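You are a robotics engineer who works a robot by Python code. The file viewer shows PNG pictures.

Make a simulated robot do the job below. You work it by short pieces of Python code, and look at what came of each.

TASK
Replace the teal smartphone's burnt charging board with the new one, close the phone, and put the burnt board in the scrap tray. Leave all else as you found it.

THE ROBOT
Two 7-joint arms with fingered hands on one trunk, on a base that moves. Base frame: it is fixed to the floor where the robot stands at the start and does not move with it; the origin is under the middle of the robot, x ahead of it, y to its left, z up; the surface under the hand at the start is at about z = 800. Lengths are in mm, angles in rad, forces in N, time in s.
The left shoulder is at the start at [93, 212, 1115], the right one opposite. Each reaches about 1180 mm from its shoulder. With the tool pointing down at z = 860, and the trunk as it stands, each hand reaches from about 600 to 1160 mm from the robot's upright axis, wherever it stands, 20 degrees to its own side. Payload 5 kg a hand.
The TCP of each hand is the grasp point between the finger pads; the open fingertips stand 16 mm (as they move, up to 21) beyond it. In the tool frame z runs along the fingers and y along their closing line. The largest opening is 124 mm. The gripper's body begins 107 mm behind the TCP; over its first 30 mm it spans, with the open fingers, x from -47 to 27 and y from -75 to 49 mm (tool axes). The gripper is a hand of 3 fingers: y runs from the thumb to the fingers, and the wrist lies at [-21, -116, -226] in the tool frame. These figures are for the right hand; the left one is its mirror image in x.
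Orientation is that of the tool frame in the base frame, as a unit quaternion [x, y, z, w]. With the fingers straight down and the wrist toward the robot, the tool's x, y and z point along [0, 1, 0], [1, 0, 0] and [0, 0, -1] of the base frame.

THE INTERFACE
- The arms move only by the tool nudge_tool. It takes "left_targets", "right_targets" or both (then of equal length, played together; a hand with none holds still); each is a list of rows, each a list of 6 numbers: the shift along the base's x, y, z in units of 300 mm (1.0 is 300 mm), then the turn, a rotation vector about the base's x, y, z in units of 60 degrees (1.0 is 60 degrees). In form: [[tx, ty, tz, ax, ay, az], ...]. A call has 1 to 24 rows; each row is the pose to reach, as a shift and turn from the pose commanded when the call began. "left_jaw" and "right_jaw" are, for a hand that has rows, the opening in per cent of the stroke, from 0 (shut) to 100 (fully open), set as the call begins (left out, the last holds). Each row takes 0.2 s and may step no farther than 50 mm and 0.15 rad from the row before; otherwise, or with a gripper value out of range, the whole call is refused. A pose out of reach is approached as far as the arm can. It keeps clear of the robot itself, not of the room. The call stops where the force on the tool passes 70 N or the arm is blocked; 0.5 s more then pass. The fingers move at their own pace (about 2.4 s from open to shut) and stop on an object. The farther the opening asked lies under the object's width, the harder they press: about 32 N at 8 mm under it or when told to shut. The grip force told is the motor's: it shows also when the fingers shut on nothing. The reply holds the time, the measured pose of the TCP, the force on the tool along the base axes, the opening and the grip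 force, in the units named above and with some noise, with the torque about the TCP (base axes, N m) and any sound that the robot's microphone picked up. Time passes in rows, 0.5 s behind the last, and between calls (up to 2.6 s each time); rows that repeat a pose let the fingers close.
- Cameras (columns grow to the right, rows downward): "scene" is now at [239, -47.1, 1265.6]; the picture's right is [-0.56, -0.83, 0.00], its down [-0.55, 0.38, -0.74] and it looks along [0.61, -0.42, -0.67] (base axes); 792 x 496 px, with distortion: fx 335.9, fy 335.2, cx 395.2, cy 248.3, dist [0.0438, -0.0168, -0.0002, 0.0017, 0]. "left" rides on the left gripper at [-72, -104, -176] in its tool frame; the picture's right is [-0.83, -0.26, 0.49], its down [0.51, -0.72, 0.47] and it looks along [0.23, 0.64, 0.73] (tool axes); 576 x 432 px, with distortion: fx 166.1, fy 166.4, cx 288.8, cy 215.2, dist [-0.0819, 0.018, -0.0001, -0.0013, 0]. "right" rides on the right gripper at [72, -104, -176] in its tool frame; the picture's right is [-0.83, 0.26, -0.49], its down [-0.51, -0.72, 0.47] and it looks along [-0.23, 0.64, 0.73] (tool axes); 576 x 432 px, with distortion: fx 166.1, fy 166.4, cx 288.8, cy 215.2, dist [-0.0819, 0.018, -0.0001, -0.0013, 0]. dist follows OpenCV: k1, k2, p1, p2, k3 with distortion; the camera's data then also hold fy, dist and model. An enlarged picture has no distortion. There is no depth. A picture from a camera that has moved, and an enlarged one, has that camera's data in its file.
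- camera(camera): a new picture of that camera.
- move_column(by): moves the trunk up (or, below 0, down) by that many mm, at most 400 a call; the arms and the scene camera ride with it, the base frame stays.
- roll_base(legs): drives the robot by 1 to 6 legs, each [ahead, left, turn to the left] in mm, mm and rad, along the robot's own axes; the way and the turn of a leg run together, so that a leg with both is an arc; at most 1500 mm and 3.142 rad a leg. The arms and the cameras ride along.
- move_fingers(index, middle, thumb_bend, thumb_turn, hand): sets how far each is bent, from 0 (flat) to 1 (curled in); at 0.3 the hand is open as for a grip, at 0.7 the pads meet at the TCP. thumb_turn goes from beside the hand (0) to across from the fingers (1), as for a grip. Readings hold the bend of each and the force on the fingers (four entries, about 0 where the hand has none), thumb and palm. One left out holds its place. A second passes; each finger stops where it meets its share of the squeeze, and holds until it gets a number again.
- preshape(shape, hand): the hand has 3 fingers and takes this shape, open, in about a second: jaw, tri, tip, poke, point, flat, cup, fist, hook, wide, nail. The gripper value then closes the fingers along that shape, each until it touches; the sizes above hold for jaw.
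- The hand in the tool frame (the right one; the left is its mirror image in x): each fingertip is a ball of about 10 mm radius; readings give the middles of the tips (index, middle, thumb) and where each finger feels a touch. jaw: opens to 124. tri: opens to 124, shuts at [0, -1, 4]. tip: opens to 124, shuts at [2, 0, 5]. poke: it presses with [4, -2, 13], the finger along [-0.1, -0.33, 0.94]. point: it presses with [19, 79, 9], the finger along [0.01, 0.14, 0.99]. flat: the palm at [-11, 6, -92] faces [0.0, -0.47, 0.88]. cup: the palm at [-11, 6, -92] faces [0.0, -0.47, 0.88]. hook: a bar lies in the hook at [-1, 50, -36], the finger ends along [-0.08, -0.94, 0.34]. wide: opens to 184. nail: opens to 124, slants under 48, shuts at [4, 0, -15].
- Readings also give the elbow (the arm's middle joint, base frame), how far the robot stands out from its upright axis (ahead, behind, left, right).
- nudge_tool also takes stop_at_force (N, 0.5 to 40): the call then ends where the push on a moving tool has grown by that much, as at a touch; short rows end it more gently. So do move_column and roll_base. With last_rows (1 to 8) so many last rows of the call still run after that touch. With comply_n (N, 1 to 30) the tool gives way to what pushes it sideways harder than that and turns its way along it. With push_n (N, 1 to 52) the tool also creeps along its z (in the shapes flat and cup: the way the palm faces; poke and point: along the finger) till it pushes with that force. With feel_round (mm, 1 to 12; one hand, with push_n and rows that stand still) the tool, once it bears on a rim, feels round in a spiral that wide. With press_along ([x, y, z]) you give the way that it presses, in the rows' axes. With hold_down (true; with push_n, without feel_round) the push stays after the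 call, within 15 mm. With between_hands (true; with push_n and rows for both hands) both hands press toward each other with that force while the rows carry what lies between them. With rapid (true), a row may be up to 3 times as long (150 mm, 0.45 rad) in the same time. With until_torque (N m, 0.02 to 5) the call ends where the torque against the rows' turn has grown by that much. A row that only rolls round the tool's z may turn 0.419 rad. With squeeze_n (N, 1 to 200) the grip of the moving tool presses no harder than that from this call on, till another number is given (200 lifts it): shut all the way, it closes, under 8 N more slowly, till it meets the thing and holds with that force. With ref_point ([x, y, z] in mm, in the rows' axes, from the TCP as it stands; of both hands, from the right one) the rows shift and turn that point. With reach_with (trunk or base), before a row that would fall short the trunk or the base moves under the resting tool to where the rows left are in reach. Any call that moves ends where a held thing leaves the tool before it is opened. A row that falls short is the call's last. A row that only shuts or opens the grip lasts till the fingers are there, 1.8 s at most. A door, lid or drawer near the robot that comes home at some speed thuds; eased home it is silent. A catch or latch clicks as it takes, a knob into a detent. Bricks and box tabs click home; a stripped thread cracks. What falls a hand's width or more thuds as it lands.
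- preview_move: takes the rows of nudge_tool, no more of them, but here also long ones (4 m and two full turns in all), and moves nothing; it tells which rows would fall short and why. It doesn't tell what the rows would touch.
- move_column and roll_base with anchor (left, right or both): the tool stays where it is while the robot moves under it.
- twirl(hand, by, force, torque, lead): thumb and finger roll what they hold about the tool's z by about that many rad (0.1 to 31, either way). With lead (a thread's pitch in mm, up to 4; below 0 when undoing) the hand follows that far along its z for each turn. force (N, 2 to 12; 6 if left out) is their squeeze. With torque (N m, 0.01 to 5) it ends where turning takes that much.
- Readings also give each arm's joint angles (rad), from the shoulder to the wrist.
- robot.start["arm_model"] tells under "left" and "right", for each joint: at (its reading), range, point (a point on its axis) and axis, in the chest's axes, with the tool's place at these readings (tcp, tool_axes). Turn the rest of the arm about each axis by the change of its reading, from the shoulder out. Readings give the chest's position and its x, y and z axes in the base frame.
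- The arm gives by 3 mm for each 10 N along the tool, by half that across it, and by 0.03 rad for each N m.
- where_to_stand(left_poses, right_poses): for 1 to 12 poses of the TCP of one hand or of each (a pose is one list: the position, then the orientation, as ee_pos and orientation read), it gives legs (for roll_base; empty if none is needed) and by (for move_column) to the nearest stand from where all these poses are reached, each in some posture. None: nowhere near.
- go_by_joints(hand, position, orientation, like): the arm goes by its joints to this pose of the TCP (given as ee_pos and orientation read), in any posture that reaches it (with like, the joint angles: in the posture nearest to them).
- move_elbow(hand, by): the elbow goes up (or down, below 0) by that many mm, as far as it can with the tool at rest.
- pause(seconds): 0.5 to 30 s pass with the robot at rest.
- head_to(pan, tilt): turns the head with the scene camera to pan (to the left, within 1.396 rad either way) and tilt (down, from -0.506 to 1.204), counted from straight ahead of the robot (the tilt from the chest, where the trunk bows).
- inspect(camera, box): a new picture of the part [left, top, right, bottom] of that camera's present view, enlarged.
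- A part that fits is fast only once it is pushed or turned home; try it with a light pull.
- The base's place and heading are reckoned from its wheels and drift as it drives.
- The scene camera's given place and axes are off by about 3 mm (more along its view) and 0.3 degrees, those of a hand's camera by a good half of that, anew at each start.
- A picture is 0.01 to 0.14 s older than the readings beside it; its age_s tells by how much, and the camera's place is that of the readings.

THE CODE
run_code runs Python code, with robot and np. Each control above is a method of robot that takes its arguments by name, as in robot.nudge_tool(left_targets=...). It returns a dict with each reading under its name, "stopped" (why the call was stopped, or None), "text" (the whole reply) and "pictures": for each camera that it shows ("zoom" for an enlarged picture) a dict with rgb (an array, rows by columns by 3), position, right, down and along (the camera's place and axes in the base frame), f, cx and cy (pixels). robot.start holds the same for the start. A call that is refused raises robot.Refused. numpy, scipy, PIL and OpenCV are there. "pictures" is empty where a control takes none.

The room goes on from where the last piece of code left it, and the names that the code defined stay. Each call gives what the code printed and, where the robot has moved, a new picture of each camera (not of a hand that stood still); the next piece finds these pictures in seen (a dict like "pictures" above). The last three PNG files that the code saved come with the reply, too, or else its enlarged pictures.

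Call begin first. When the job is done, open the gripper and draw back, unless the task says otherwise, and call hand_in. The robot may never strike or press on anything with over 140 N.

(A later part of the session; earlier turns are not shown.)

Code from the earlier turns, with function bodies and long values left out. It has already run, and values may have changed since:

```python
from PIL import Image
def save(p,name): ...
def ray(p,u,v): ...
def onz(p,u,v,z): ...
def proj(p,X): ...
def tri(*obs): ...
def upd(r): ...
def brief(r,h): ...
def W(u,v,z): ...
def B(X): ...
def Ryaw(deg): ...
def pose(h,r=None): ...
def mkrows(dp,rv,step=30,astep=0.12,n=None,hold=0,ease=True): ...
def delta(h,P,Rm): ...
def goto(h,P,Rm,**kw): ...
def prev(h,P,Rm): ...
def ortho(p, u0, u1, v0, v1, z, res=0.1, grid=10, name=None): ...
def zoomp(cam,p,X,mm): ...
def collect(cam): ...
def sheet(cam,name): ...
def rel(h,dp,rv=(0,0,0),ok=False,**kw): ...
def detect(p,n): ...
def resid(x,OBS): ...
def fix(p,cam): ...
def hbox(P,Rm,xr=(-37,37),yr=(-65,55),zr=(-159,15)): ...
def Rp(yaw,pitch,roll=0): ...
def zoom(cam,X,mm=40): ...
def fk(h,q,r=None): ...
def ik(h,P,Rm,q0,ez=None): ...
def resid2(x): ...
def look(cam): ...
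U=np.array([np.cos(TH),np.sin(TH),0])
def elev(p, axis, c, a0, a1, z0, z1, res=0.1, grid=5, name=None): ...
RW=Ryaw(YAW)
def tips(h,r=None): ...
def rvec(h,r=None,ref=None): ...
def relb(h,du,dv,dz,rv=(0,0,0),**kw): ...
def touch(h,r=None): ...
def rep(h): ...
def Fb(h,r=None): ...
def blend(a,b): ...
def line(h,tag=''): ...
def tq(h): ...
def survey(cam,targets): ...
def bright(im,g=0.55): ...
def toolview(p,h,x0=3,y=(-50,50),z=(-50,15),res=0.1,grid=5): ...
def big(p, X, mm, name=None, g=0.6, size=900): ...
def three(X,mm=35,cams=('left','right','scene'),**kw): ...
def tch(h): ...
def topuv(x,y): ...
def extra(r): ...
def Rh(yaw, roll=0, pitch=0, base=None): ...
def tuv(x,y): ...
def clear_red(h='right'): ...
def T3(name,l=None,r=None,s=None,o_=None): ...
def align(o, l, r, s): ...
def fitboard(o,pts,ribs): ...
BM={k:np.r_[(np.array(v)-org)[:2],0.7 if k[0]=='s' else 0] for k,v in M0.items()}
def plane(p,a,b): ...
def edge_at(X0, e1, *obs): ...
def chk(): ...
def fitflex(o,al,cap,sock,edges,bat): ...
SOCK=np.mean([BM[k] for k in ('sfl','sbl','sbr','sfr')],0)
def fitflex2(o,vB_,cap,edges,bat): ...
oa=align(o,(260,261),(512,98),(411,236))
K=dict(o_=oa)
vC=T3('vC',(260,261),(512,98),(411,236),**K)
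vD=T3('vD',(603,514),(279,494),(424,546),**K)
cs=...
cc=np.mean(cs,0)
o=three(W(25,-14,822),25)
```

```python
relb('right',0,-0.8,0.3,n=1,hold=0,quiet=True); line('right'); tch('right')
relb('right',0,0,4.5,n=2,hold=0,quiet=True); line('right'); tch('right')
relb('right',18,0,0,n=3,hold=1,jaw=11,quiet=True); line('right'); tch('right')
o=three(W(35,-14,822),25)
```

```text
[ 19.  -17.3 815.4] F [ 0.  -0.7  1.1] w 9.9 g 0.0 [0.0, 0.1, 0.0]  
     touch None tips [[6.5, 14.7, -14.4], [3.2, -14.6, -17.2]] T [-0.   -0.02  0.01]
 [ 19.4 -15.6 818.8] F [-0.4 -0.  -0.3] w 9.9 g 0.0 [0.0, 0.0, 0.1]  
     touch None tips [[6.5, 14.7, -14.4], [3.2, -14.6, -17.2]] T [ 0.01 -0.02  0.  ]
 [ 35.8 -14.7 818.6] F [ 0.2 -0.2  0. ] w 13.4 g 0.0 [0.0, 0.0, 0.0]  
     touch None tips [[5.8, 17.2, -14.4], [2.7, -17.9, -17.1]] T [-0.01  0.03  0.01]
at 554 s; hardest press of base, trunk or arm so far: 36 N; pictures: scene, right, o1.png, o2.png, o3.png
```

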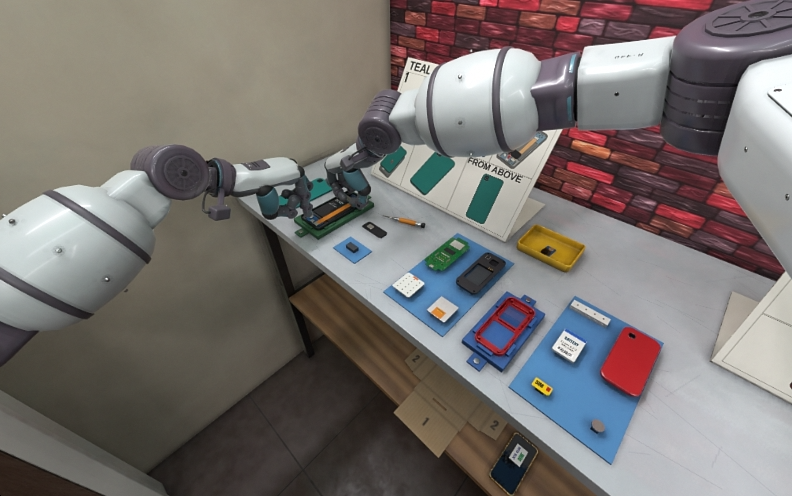

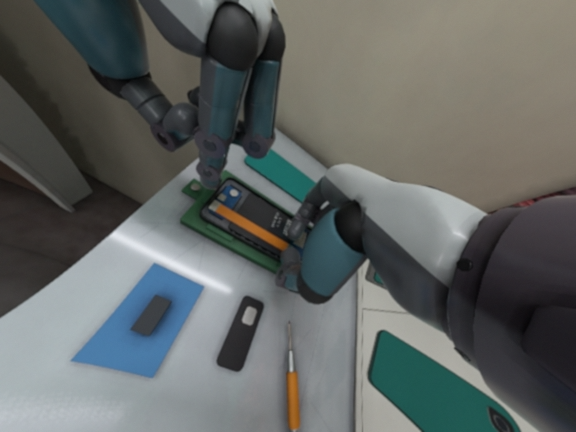

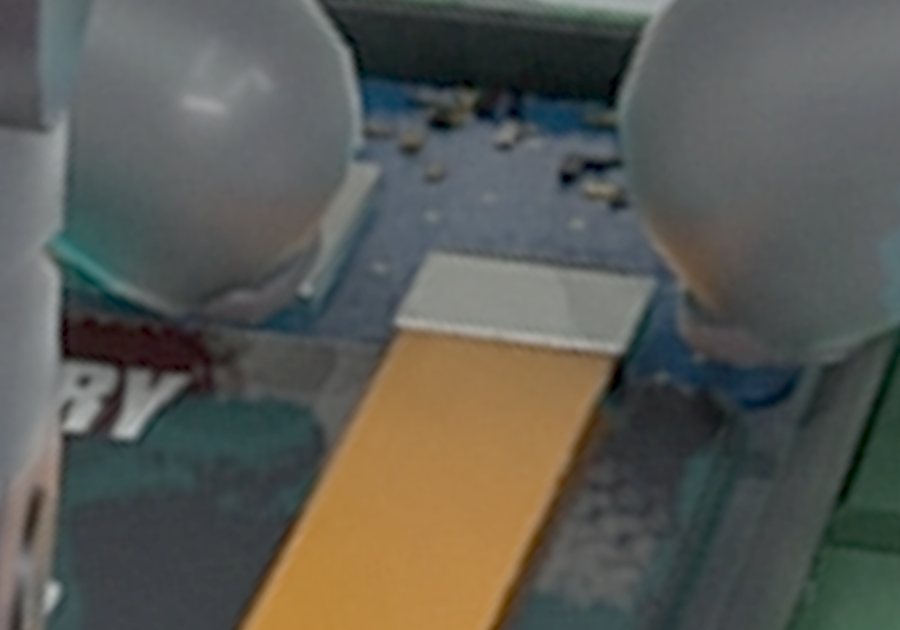

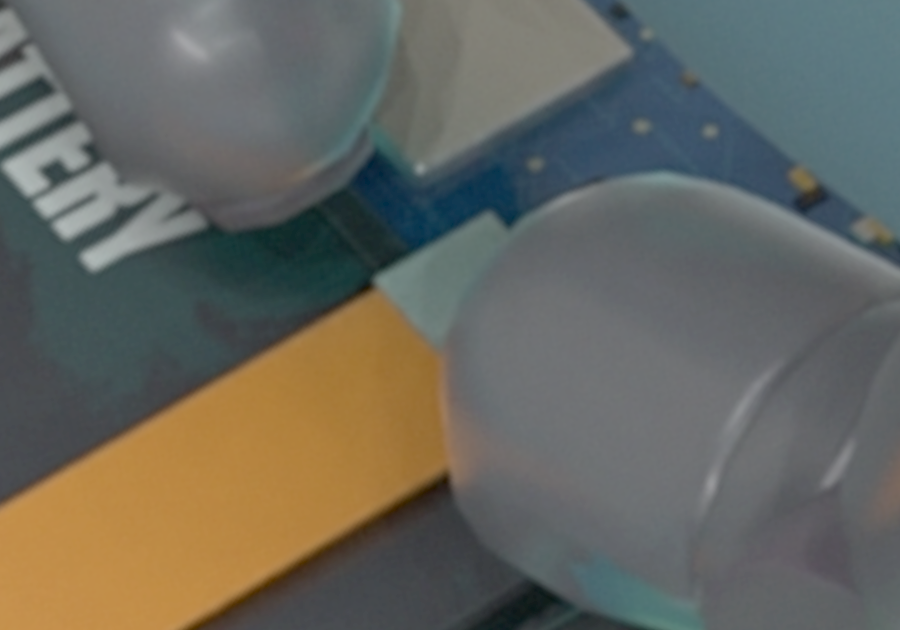

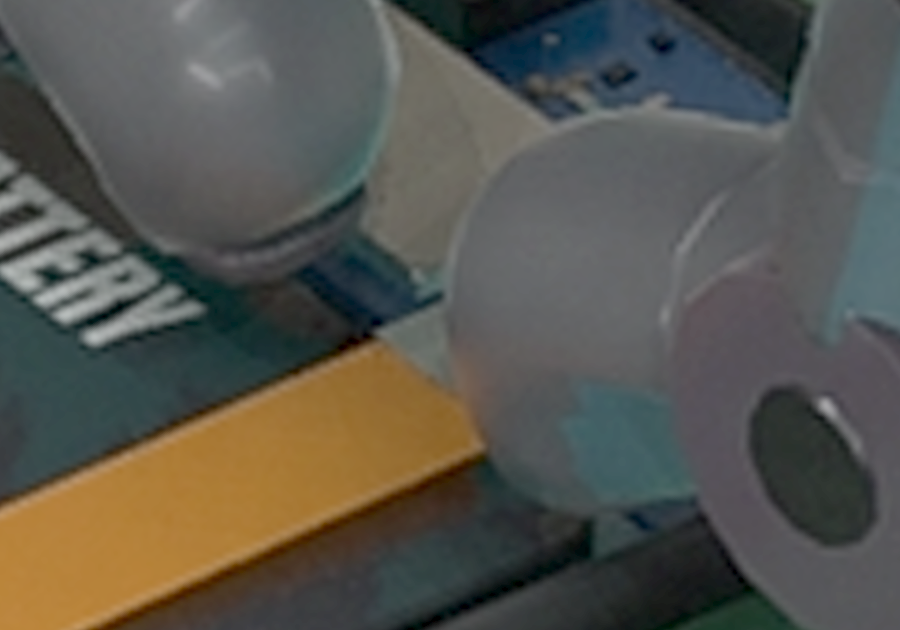

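```python
oa=align(o,(395,323),(374,277),(374,332)); K=dict(o_=oa)
c1=T3('cap inner +v',(395,323),(374,277),(374,332),**K); c2=T3('cap end +v',(431,252),(489,211),None,**K)
sh=T3('shield corner',(305,293),(421,171),(418,274),**K)
nn=T3('index nail near bottom',(255,320),(228,229),(228,281),**K); nf=T3('index nail far top',(320,240),(372,128),(362,185),**K); nfb=T3('index nail far bottom',(318,268),(352,180),(342,244),**K)
for nm,px,zz in (('cap inner -v',(623,354),c1[2]),('cap end -v',(657,278),c2[2])): print(nm,B(onz(oa['left'],*px,zz)).round(1))
o_,d_=ray(oa['left'],682,320); t_=(U@(W(nf[0],0,0)-o_))/(U@d_); print('thumb front far',B(o_+t_*d_).round(1))
o_,d_=ray(oa['left'],684,340); t_=(U@(W(nf[0]-3,0,0)-o_))/(U@d_); print('thumb front bottom',B(o_+t_*d_).round(1))
print(rvec('right',ref=RW))
```

```text
cap inner +v [ 32.38 -10.93 823.09] [0.0, 0.0, 0.0]
cap end +v [ 40.22 -11.04 823.36] [0.05, 0.05]
shield corner [ 40.95  -3.52 819.28] [0.13, 0.18, 0.1]
index nail near bottom [ 26.92  -4.61 825.29] [0.16, 0.19, 0.04]
index nail far top [ 36.42  -4.92 826.8 ] [1.41, 0.37, 1.12]
index nail far bottom [ 34.23  -5.9  825.21] [0.32, 0.23, 0.37]
cap inner -v [ 32.1 -23.9 823.1]
cap end -v [ 40.4 -24.  823.4]
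thumb front far [ 36.4 -26.3 823.2]
thumb front bottom [ 33.4 -27.  823.6]
[ 0.11 -2.56 -0.23]
at 554 s; hardest press of base, trunk or arm so far: 36 N; pictures: none, as the robot has not moved
```

```python
relb('right',1.2,-0.8,0,n=1,hold=2,jaw=8.2,quiet=True); line('right'); tch('right')
relb('right',0,0,-4.3,n=5,hold=1,quiet=True,stop_at_force=2,ok=True); line('right'); tch('right')
o=three(W(35,-14,822),25)
```

```text
[ 37.8 -16.5 819.2] F [-0.1 -0.   0.2] w 10.1 g 0.0 [0.0, 0.1, 0.1]  
     touch None tips [[6.0, 15.7, -15.2], [3.4, -15.3, -16.6]] T [0.01 0.02 0.  ]
 [ 39.1 -16.1 815.9] F [-0.1 -0.2 -0.2] w 10.3 g 0.0 [0.0, 0.1, 0.1]  
     touch None tips [[6.3, 15.1, -14.3], [3.2, -16.3, -16.7]] T [-0.01  0.01  0.01]
at 556 s; hardest press of base, trunk or arm so far: 36 N; pictures: scene, right, o1.png, o2.png, o3.png
```

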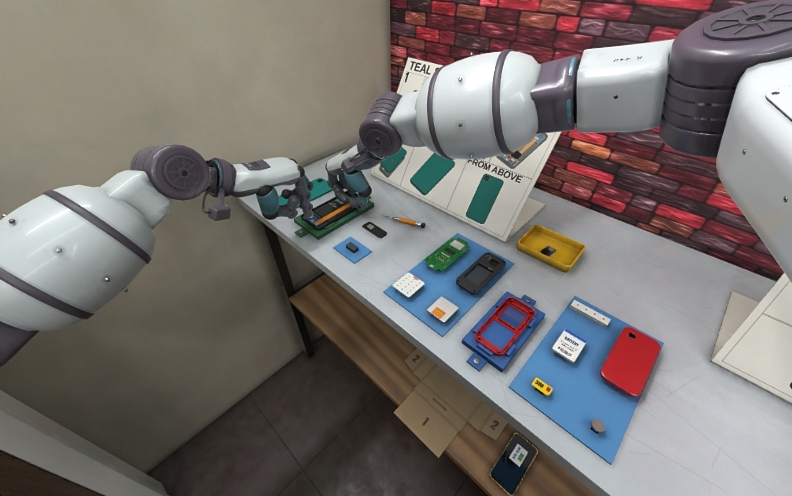

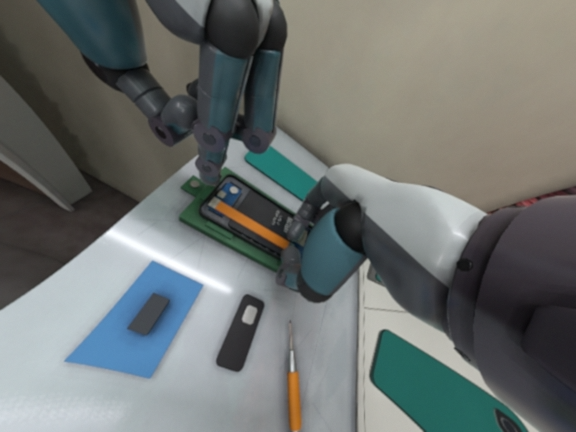

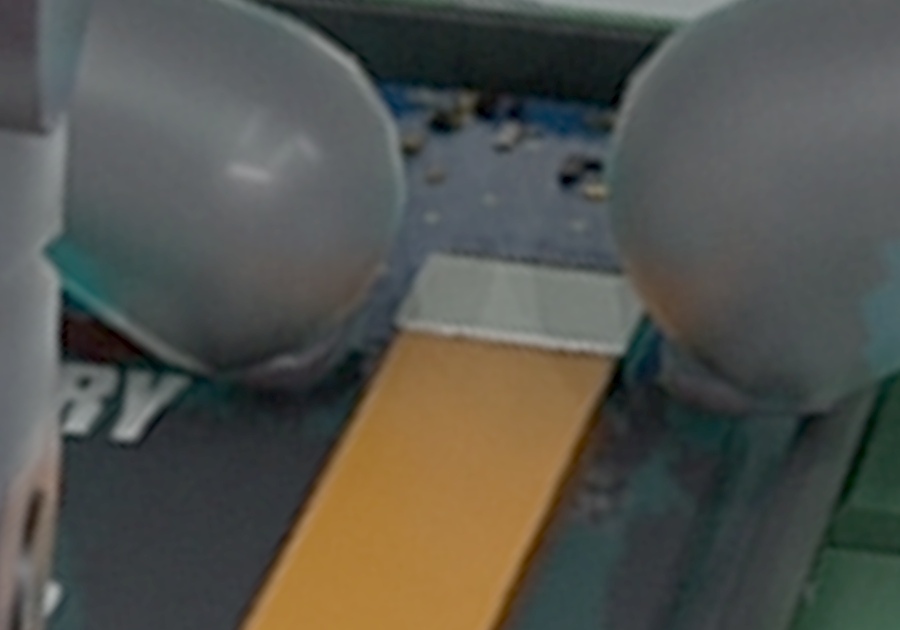

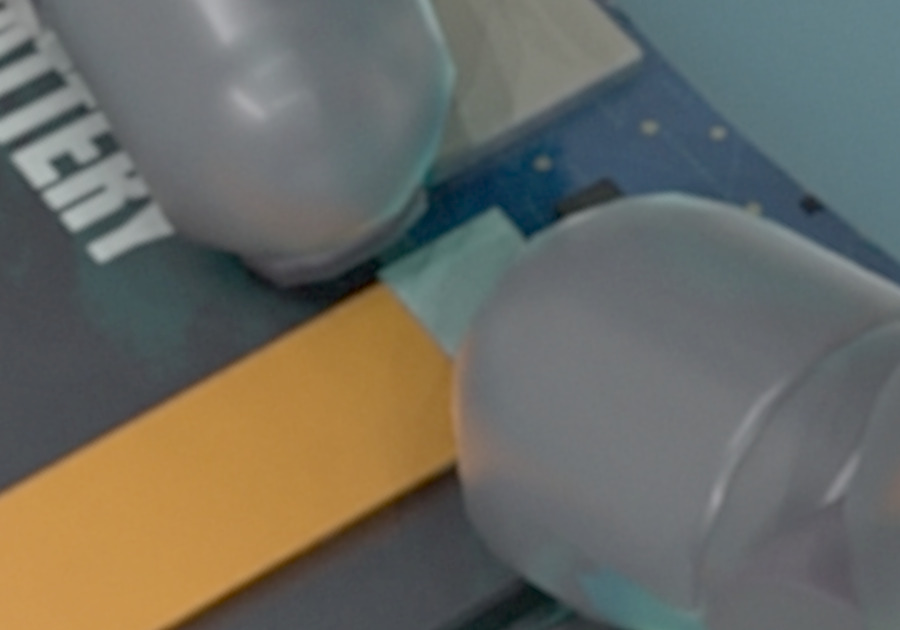

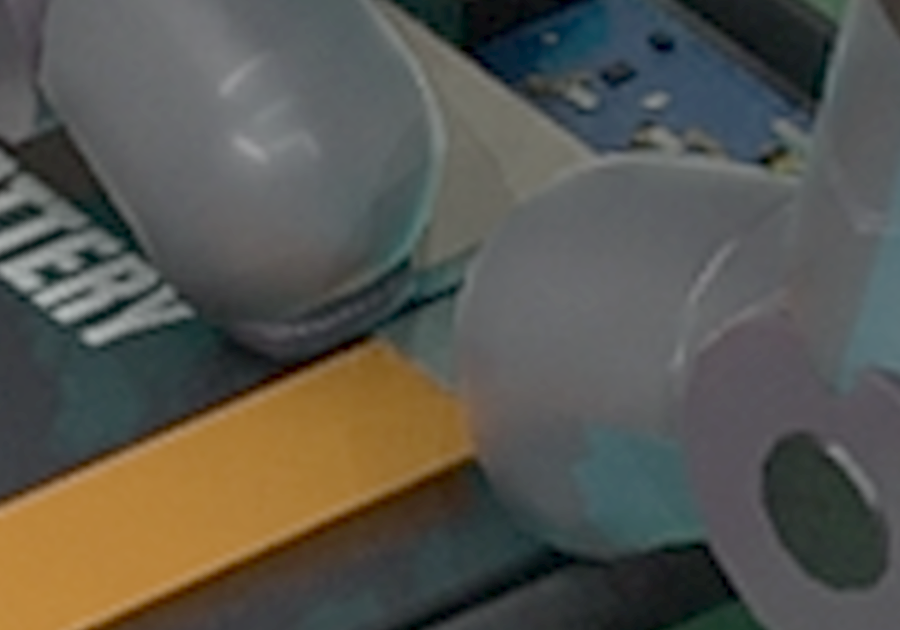

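```python
oa=align(o,(395,323),(380,274),(374,332)); K=dict(o_=oa)
T3('cap inner +v',(395,323),(380,274),(374,332),**K); T3('index nail near bottom',(300,390),(283,285),(278,360),**K)
relb('right',0.5,0,-1.2,n=2,hold=2,quiet=True); line('right'); tch('right')
relb('right',0,0,0,n=1,hold=4,jaw=0,squeeze_n=5,quiet=True); line('right'); tch('right')
o=three(W(35,-14,822),25)
```

```text
cap inner +v [ 32.8  -10.83 822.85] [0.0, 0.0, 0.0]
index nail near bottom [ 29.28  -6.35 819.91] [0.04, 0.09, 0.1]
 [ 38.4 -18.  815.1] F [0.3 0.1 1.1] w 10.6 g 0.0 [0.9, 0.0, 0.1]  
     touch [[10.9, 9.2, -4.4], None, None] tips [[6.3, 15.1, -14.3], [3.2, -16.3, -16.7]] T [0.06 0.01 0.01]
 [ 38.5 -18.1 815. ] F [0.3 0.3 2. ] w 5.5 g 5.1 [5.7, 0.0, 5.2]  
     touch [[2.0, 5.6, -6.0], None, [1.0, -7.0, -5.6]] tips [[6.1, 12.4, -14.0], [2.4, -15.4, -16.0]] T [ 0.01  0.03 -0.03]
at 558 s; hardest press of base, trunk or arm so far: 36 N; pictures: scene, right, o1.png, o2.png, o3.png
```

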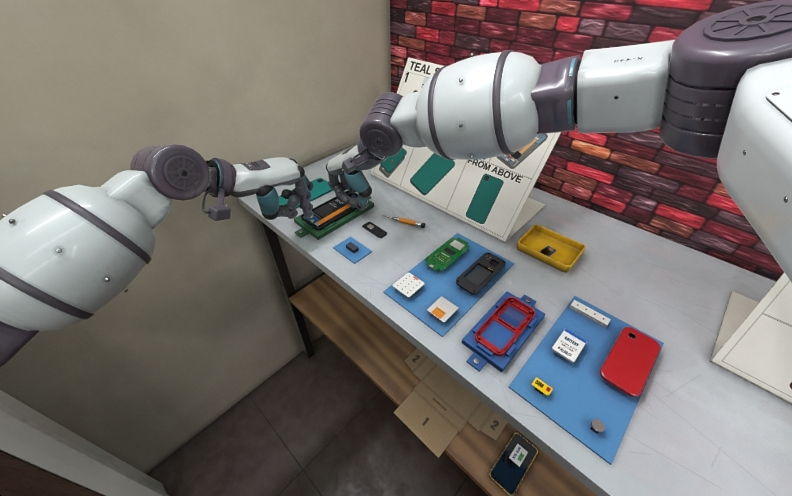

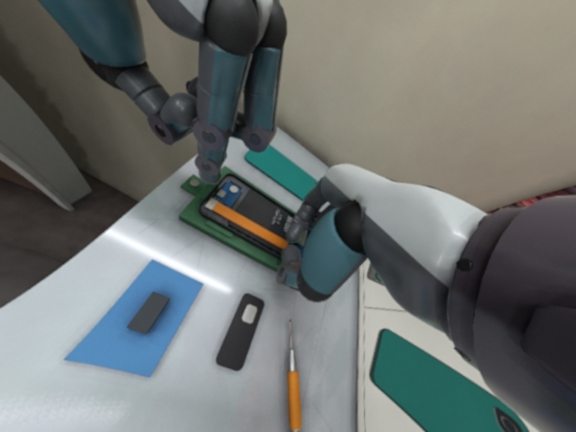

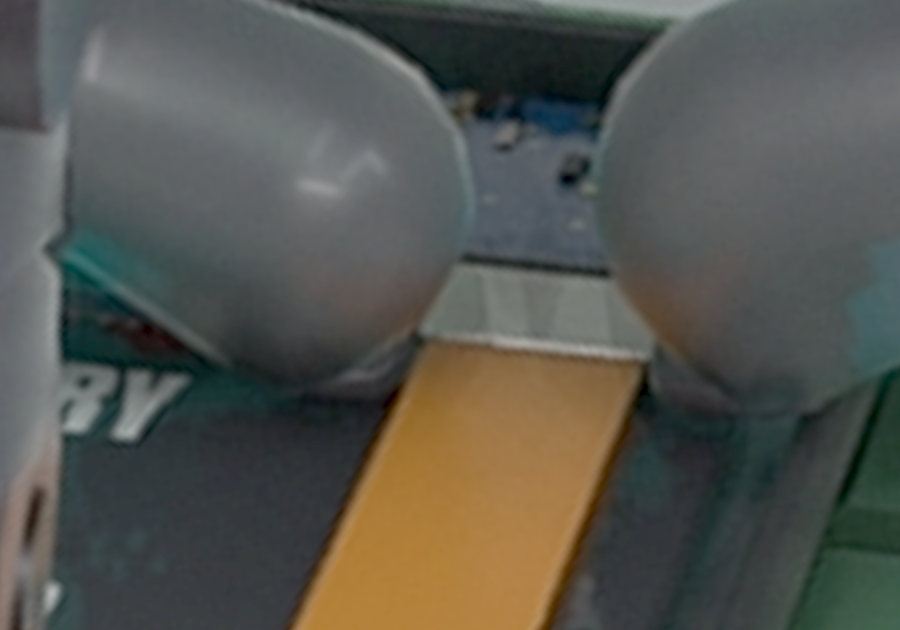

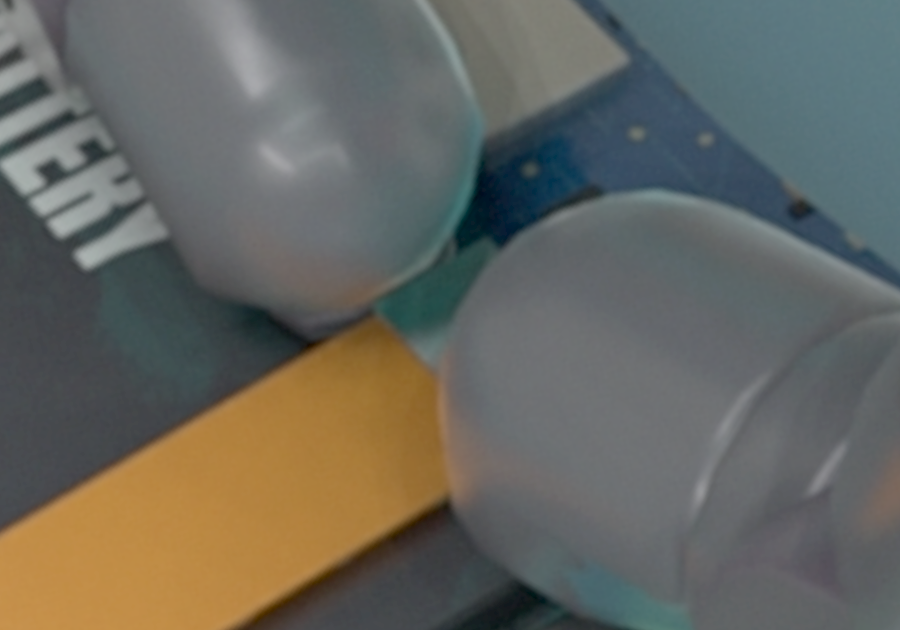

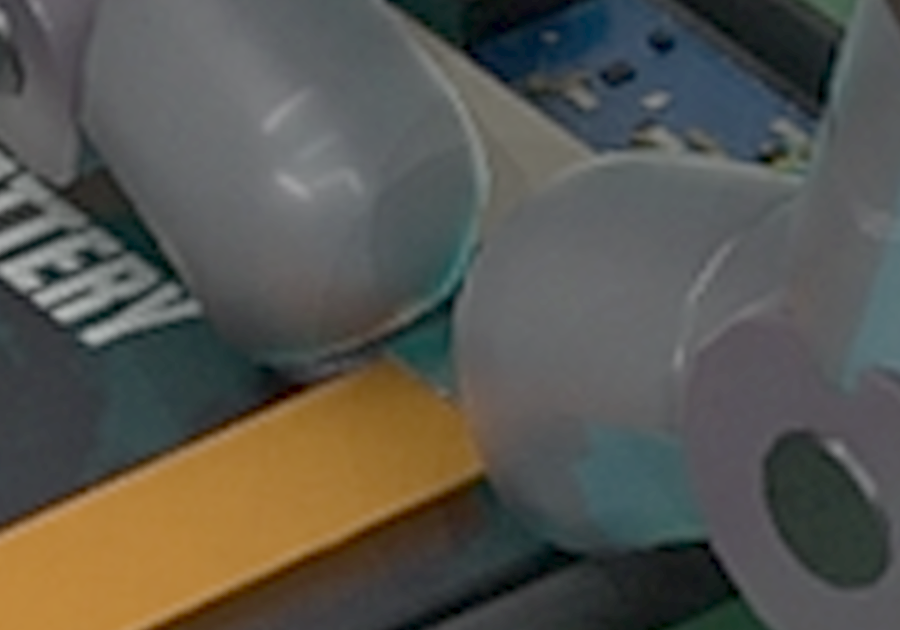

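```python
relb('right',0,0,6,n=4,hold=1,quiet=True); line('right'); tch('right')
o=three(W(-14,-14,823),62)
```

```text
[ 38.4 -16.1 819.7] F [ 0.5  0.5 -0.2] w 5.3 g 4.8 [5.4, 0.0, 5.5]  
     touch [[2.2, 4.8, -6.6], None, [-0.1, -7.5, -6.2]] tips [[6.1, 12.4, -14.0], [2.4, -15.4, -16.0]] T [0.02 0.01 0.  ]
at 560 s; hardest press of base, trunk or arm so far: 36 N; pictures: scene, right, o1.png, o2.png, o3.png
```

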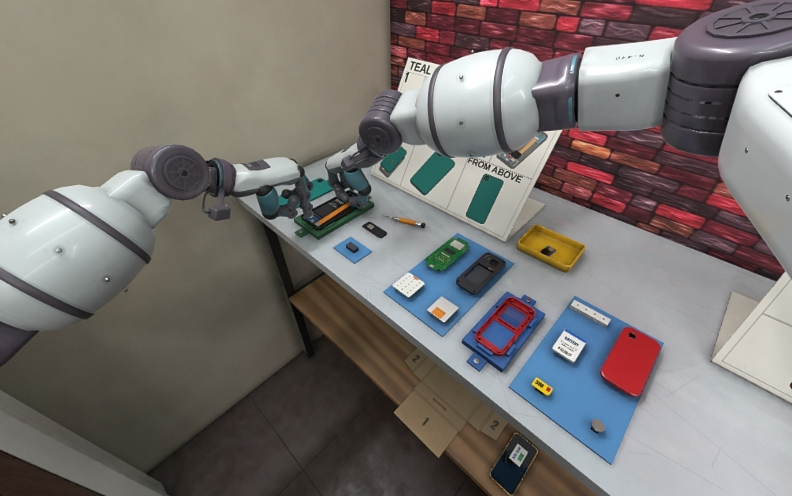

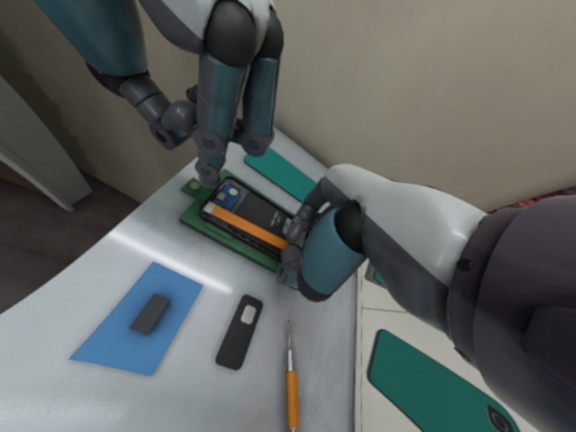

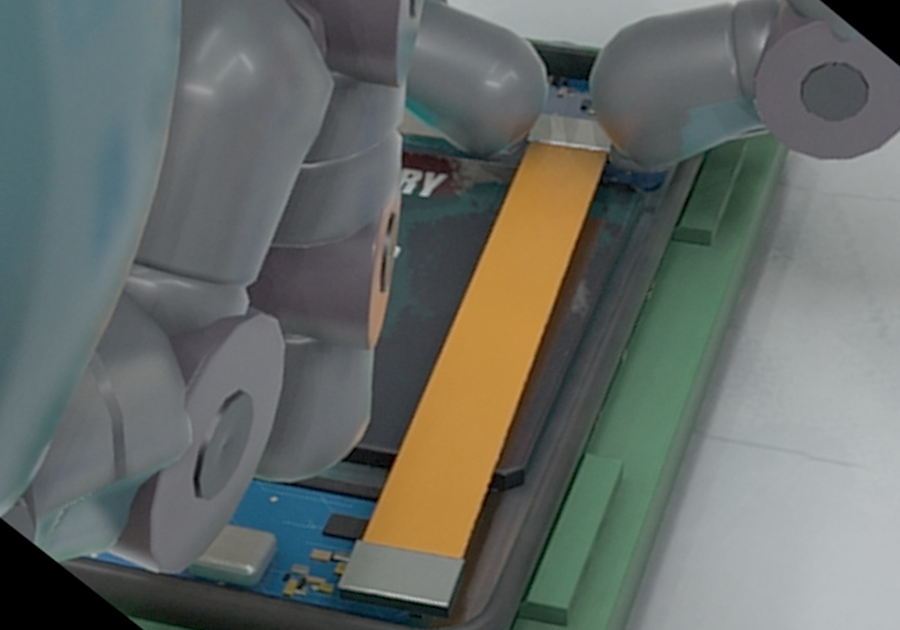

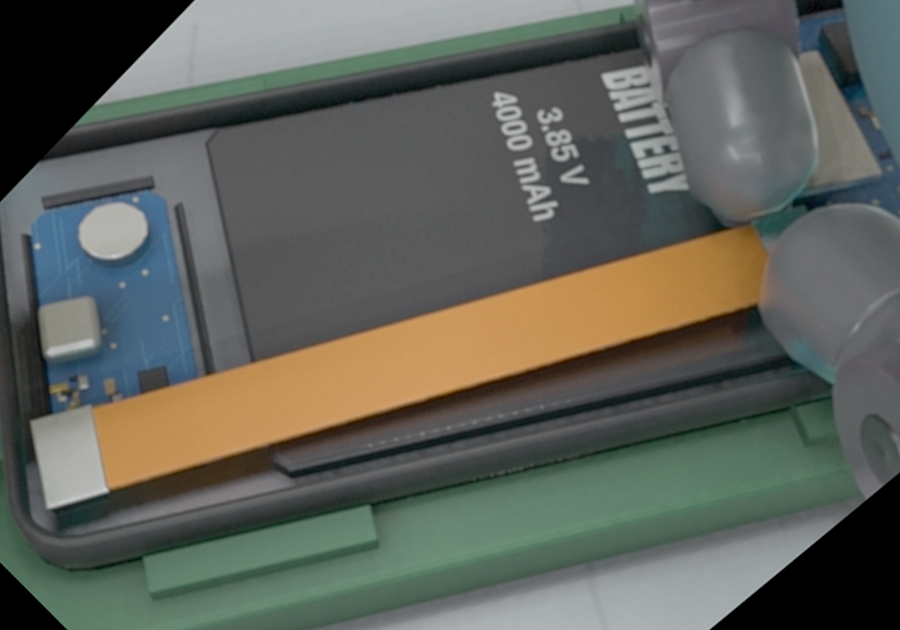

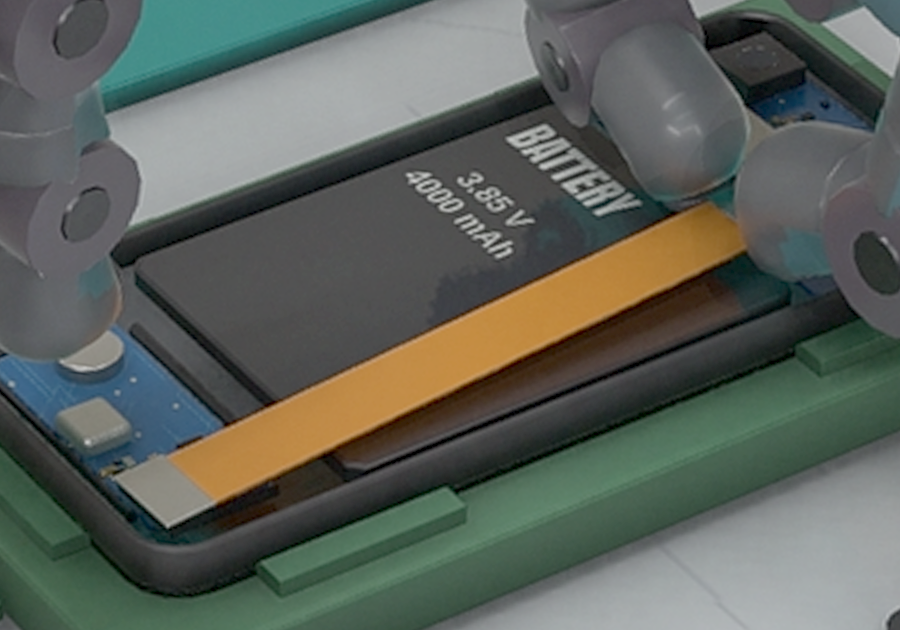

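```python
def ends(o,vC_,cap,far):
    oa=align(o,*vC_); C=('left','right','scene')
    def t3(v):
        X,e=tri(*[(oa[c],*p) for c,p in zip(C,v) if p is not None]); return B(X),max(e)
    vc=t3(vC_)[0]; seat=vc+SOCK-BM['vC']+[0,0,2.6]
    cp=[t3(v) for v in cap]; print([(c[0].round(1).tolist(),c[1]) for c in cp])
    print('near offset',(np.mean([c[0] for c in cp],0)-seat).round(2))
    f=t3(far); print('far inner +v corner offset',(f[0]-(seat+[101.6-4,6.5,0])).round(2),f[1])
ends(o,((273,498),(166,318),(176,407)),[((338,587),(31,419),(116,476)),((358,541),(93,405),(165,455)),((465,560),(108,491),(216,503)),((450,605),(48,506),(169,526))],((528,141),(752,222),(706,199)))
```

```text
[([-71.3, -17.3, 823.4], 0.47), ([-63.3, -17.1, 823.5], 0.23), ([-63.0, -30.1, 823.6], 0.29), ([-70.6, -30.4, 823.3], 0.44)]
near offset [-11.48  -7.99   2.3 ]
far inner +v corner offset [-12.41  -3.54   6.31] 0.28
at 560 s; hardest press of base, trunk or arm so far: 36 N; pictures: none, as the robot has not moved
```

```python
relb('right',11.3,3.5,1.5,rv=(0,0,-2.55),n=4,hold=1,quiet=True); line('right'); tch('right')
o=three(W(-6,-14,823),62)
```

```text
[ 49.9 -13.2 821.2] F [0.1 0.7 0.4] w 5.3 g 4.3 [5.4, 0.0, 5.4]  
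     touch [[2.1, 5.4, -5.9], None, [0.3, -7.0, -6.8]] tips [[6.1, 12.4, -14.0], [2.4, -15.4, -16.0]] T [-0.01 -0.01  0.05]
at 561 s; hardest press of base, trunk or arm so far: 36 N; pictures: scene, right, o1.png, o2.png, o3.png
```

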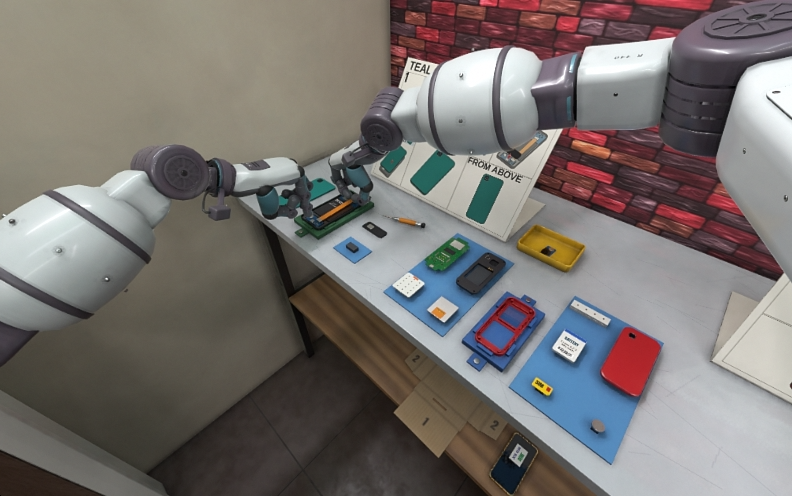

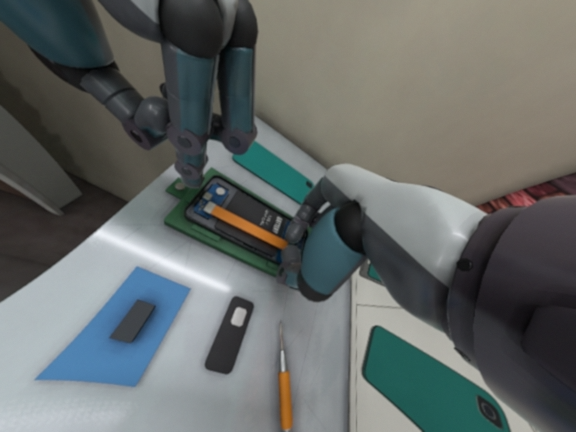

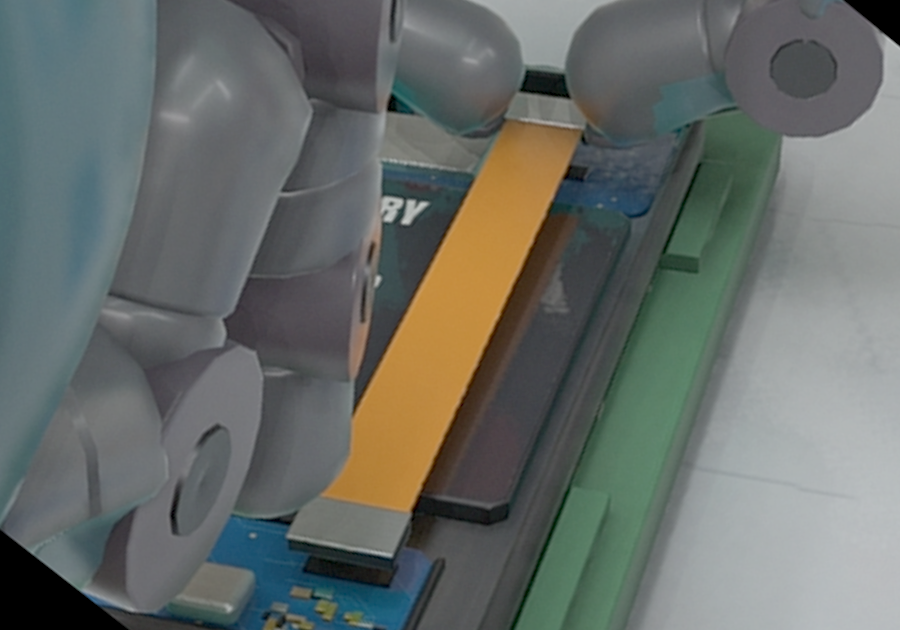

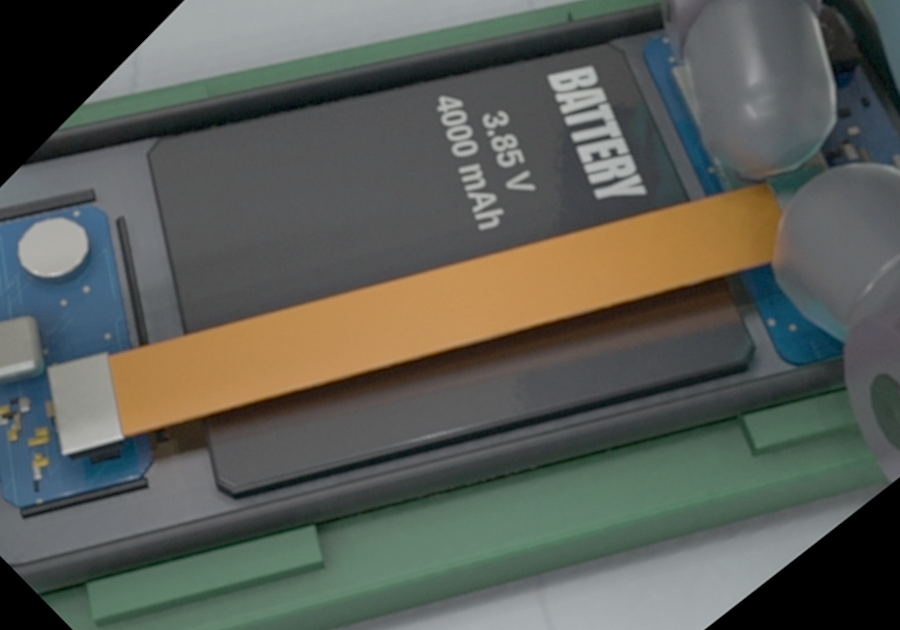

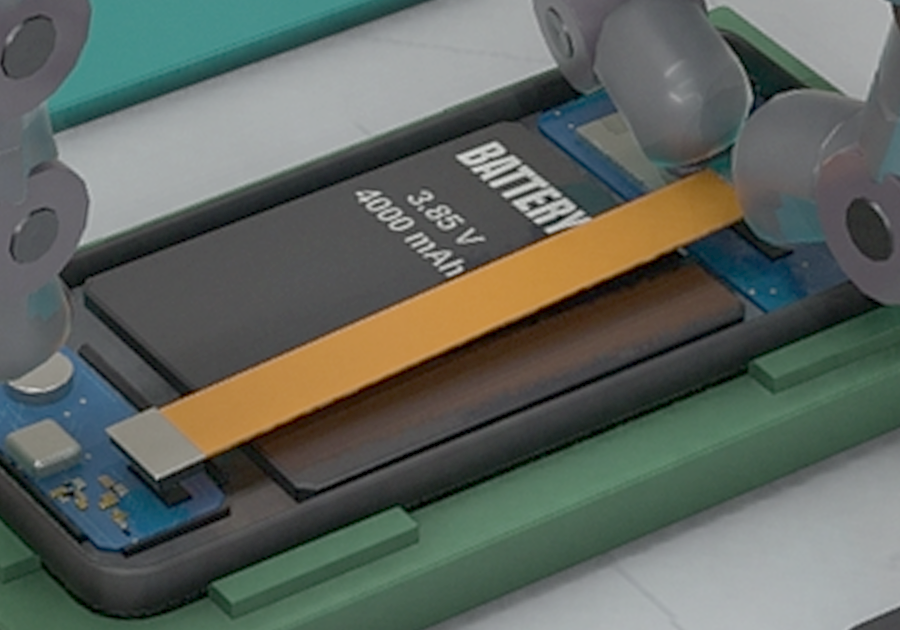

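```python
ends(o,((253,535),(107,336),(101,400)),[((288,537),(48,365),(107,430)),((310,497),(108,353),(155,407)),((411,514),(123,438),(205,457)),((395,555),(63,452),(157,477))],((504,118),(766,180),(706,167)))
o_far=three(W(46,-14,824),22)
import shutil
for i in (1,2,3): shutil.copy(f'o{i}.png',f'f{i}.png')
o=three(W(-54,-14,821),22)
for i in (1,2,3):
    Image.fromarray(np.vstack([np.array(Image.open(f'o{i}.png')),np.array(Image.open(f'f{i}.png'))])).save(f'p{i}.png')
```

```text
[([-58.8, -9.8, 823.0], 3.13), ([-50.9, -9.8, 823.1], 2.75), ([-50.9, -22.7, 822.9], 2.78), ([-58.7, -23.0, 823.0], 2.79)]
near offset [ 1.02 -0.43  1.77]
far inner +v corner offset [2.02 1.25 4.78] 2.75
at 561 s; hardest press of base, trunk or arm so far: 36 N; pictures: p1.png, p2.png, p3.png
```

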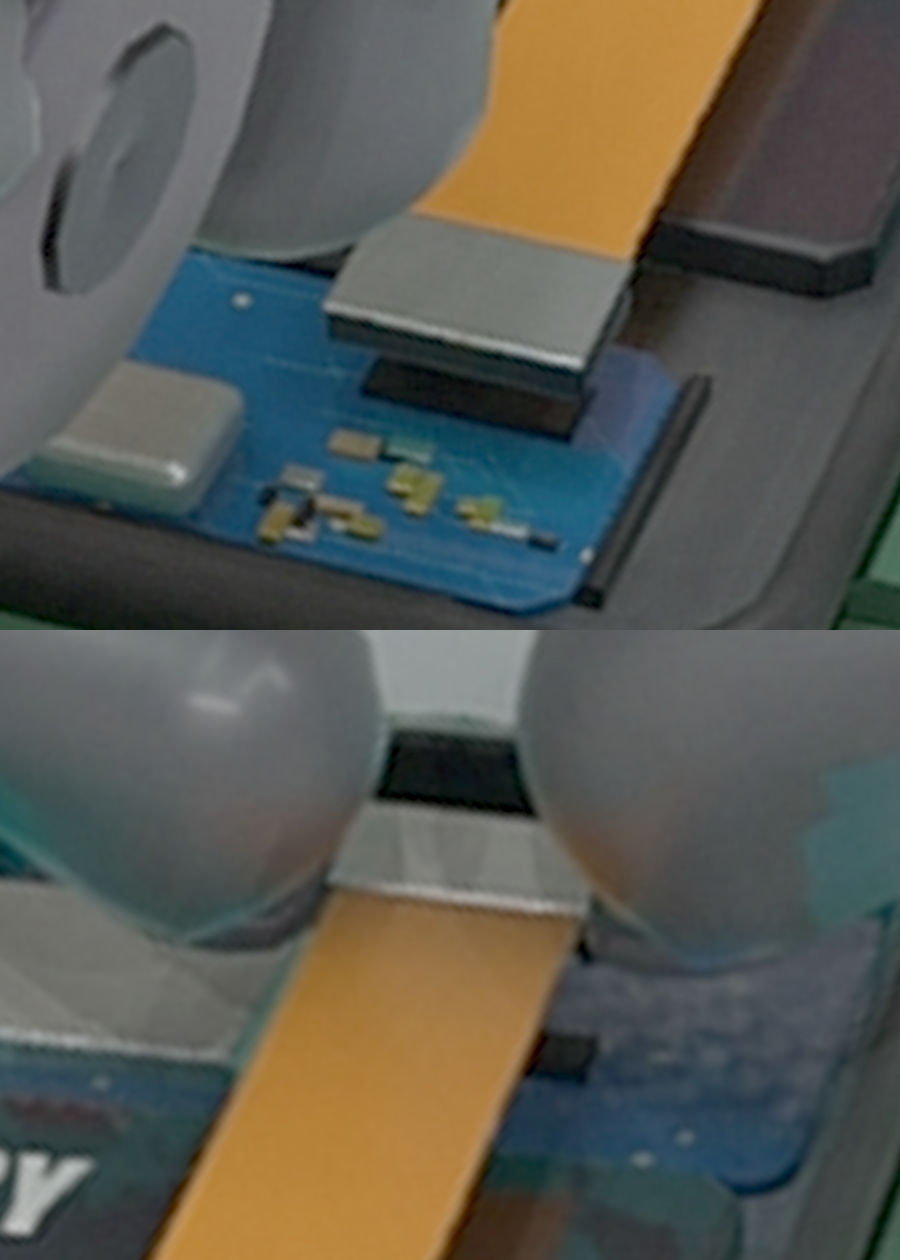

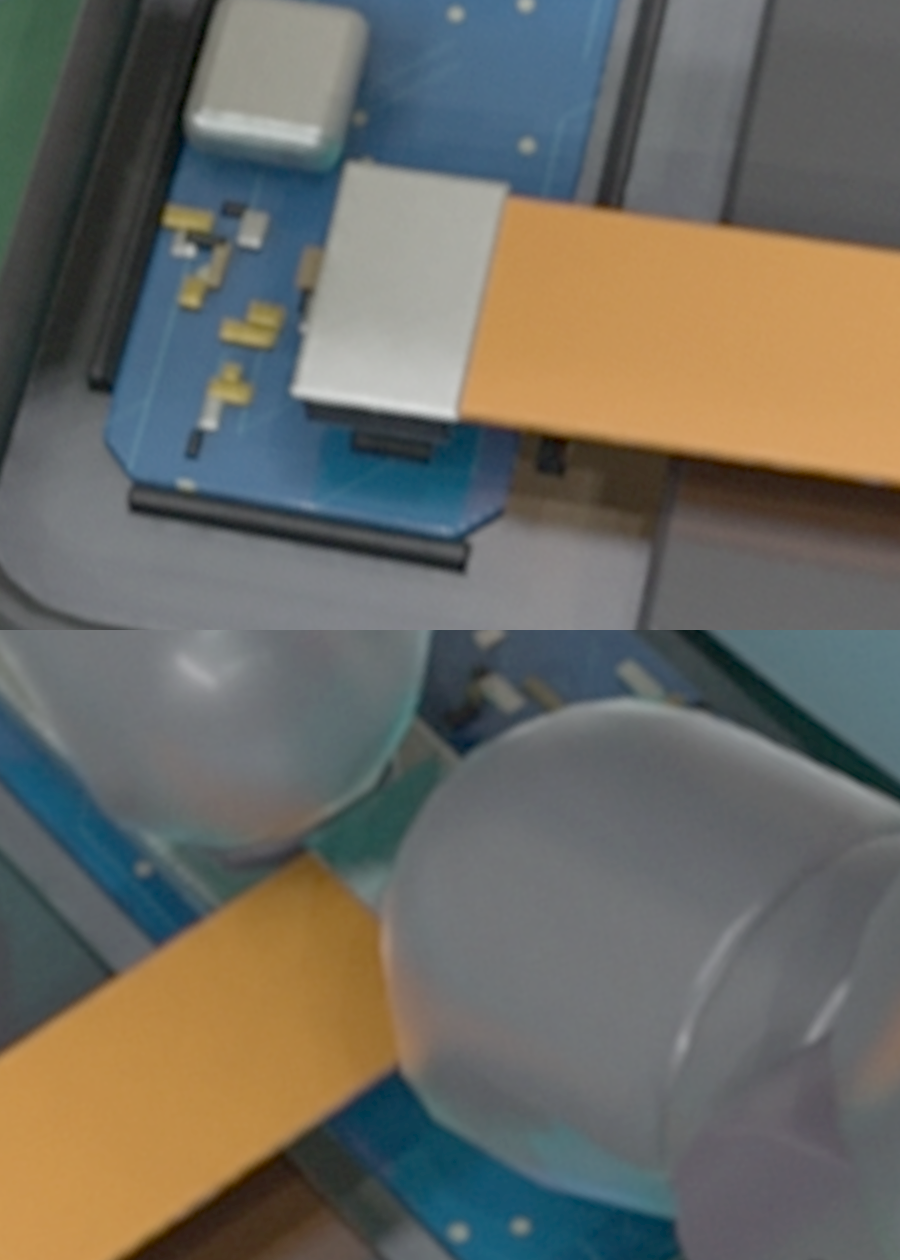

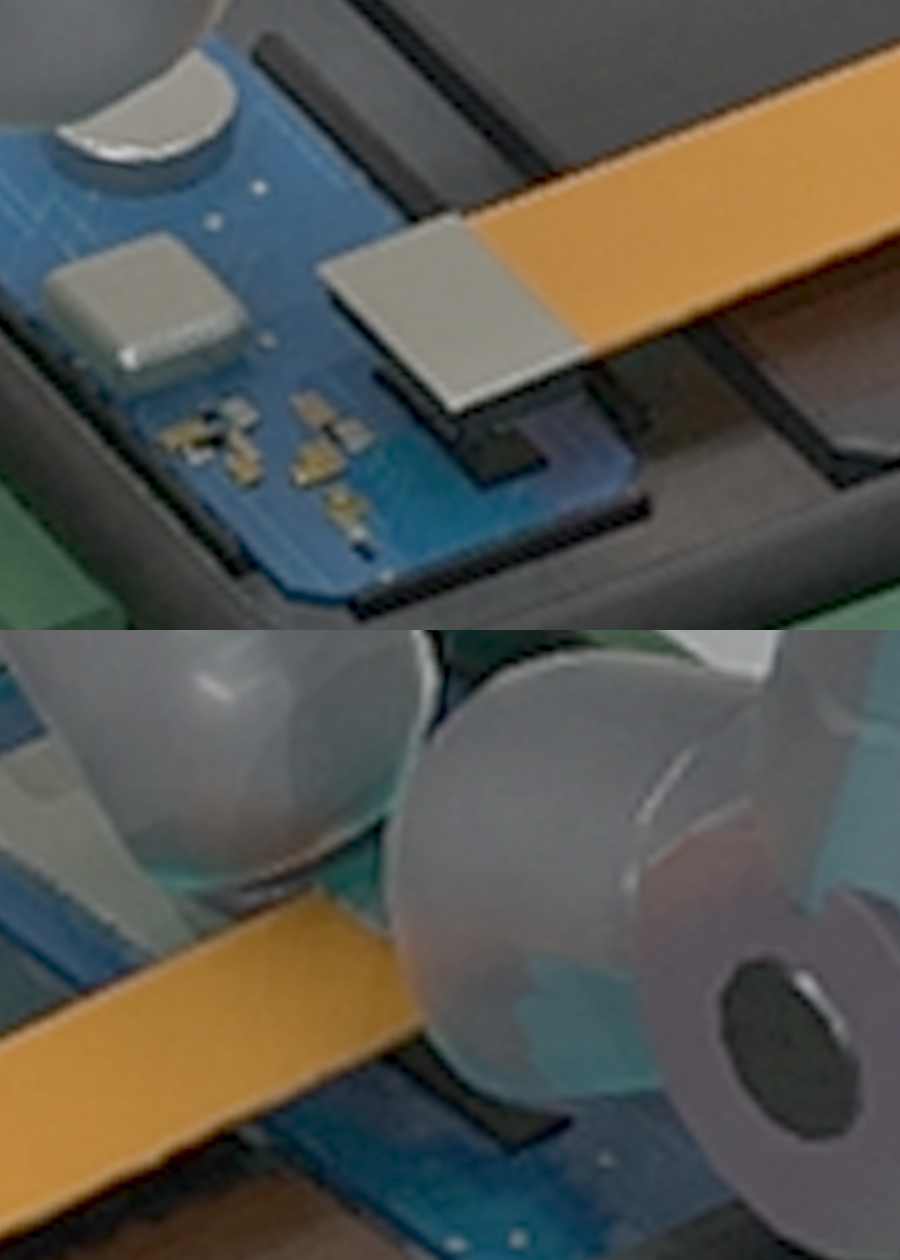

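```python
oa=align(o,(586,555),(186,486),(388,575)); K=dict(o_=oa)
vD=T3('vD',(586,555),(186,486),(388,575),**K)
cs=[T3('c',(326,304),(347,162),(316,268),**K),T3('c',None,(509,184),(454,212),**K),T3('c',(636,263),(459,416),(592,353),**K),T3('c',(582,365),(293,393),(455,408),**K)]
s1=T3('sock fr',(571,428),(353,446),(485,481),**K); s2=T3('sock br',None,(432,455),(548,457),**K)
print('near offset',(np.mean(cs,0)-(vD+SOCK-BM['vD']+[0,0,2.6])).round(2),(np.mean(cs,0)-((s1+s2)/2+[0,5.5,2.6])).round(2))
oa=align(o_far,(685,508),(520,596),(519,609)); K=dict(o_=oa)
v1=T3('v1',(685,508),(520,596),(519,609),**K); v2=T3('v2',(643,529),(457,602),(456,613),**K)
s1=T3('sock fr',(587,438),None,(516,513),**K); s2=T3('sock br',(599,409),None,(570,486),**K)
c1=T3('cap in +v',(329,252),(306,215),(315,258),**K)
FARSEAT=(s1+s2)/2+[0,5.5,2.6]-v1; print(FARSEAT)
print('far offset',(c1+[4,-6.5,0.2]-(v1+FARSEAT)).round(2))
```

```text
vD [-64.95 -24.6  817.88] [0.0, 0.0, 0.0]
c [-60.19  -9.59 825.26] [0.14, 0.2, 0.2]
c [-52.17  -9.03 825.16] [0.11, 0.11]
c [-52.   -22.36 825.21] [0.2, 0.27, 0.2]
c [-59.9  -22.46 824.91] [0.09, 0.14, 0.14]
sock fr [-57.41 -21.21 818.62] [0.12, 0.04, 0.15]
sock br [-53.58 -20.62 818.08] [0.04, 0.04]
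near offset [-0.64 -0.13  3.96] [-0.57 -0.45  4.19]
v1 [ 40.64 -26.49 818.13] [0.0, 0.0, 0.0]
v2 [ 37.97 -24.96 818.24] [0.03, 0.04, 0.05]
sock fr [ 44.98 -20.7  818.82] [0.06, 0.06]
sock br [ 48.53 -20.48 818.65] [0.07, 0.07]
cap in +v [ 41.82  -8.62 829.05] [0.22, 0.08, 0.27]
[ 6.12 11.4   3.21]
far offset [-0.94 -0.03  7.91]
at 561 s; hardest press of base, trunk or arm so far: 36 N; pictures: none, as the robot has not moved
```

```python
relb('right',0.55,0.15,-2,rv=(0,1.7,0),n=3,hold=0,quiet=True)
relb('right',0,0,-3.6,n=3,hold=1,quiet=True); line('right'); tch('right')
def two(Xa,Xb,mm=22):
    ob=three(Xb,mm); ims=[np.array(Image.open(f'o{i}.png')) for i in (1,2,3)]
    oa_=three(Xa,mm)
    for i in (1,2,3): Image.fromarray(np.vstack([np.array(Image.open(f'o{i}.png')),ims[i-1]])).save(f'p{i}.png')
    return oa_,ob
o,o_far=two(W(-54,-14,821),W(46,-14,822))
```

```text
[ 49.9 -13.6 815.4] F [-0.6 -0.9  0.4] w 5.2 g 4.7 [5.3, 0.1, 5.6]  
     touch [[1.5, 5.6, -5.3], None, [0.2, -7.7, -5.4]] tips [[6.1, 12.4, -14.0], [2.4, -15.4, -16.0]] T [-0.03 -0.01 -0.06]
at 563 s; hardest press of base, trunk or arm so far: 36 N; pictures: scene, right, p1.png, p2.png, p3.png
```

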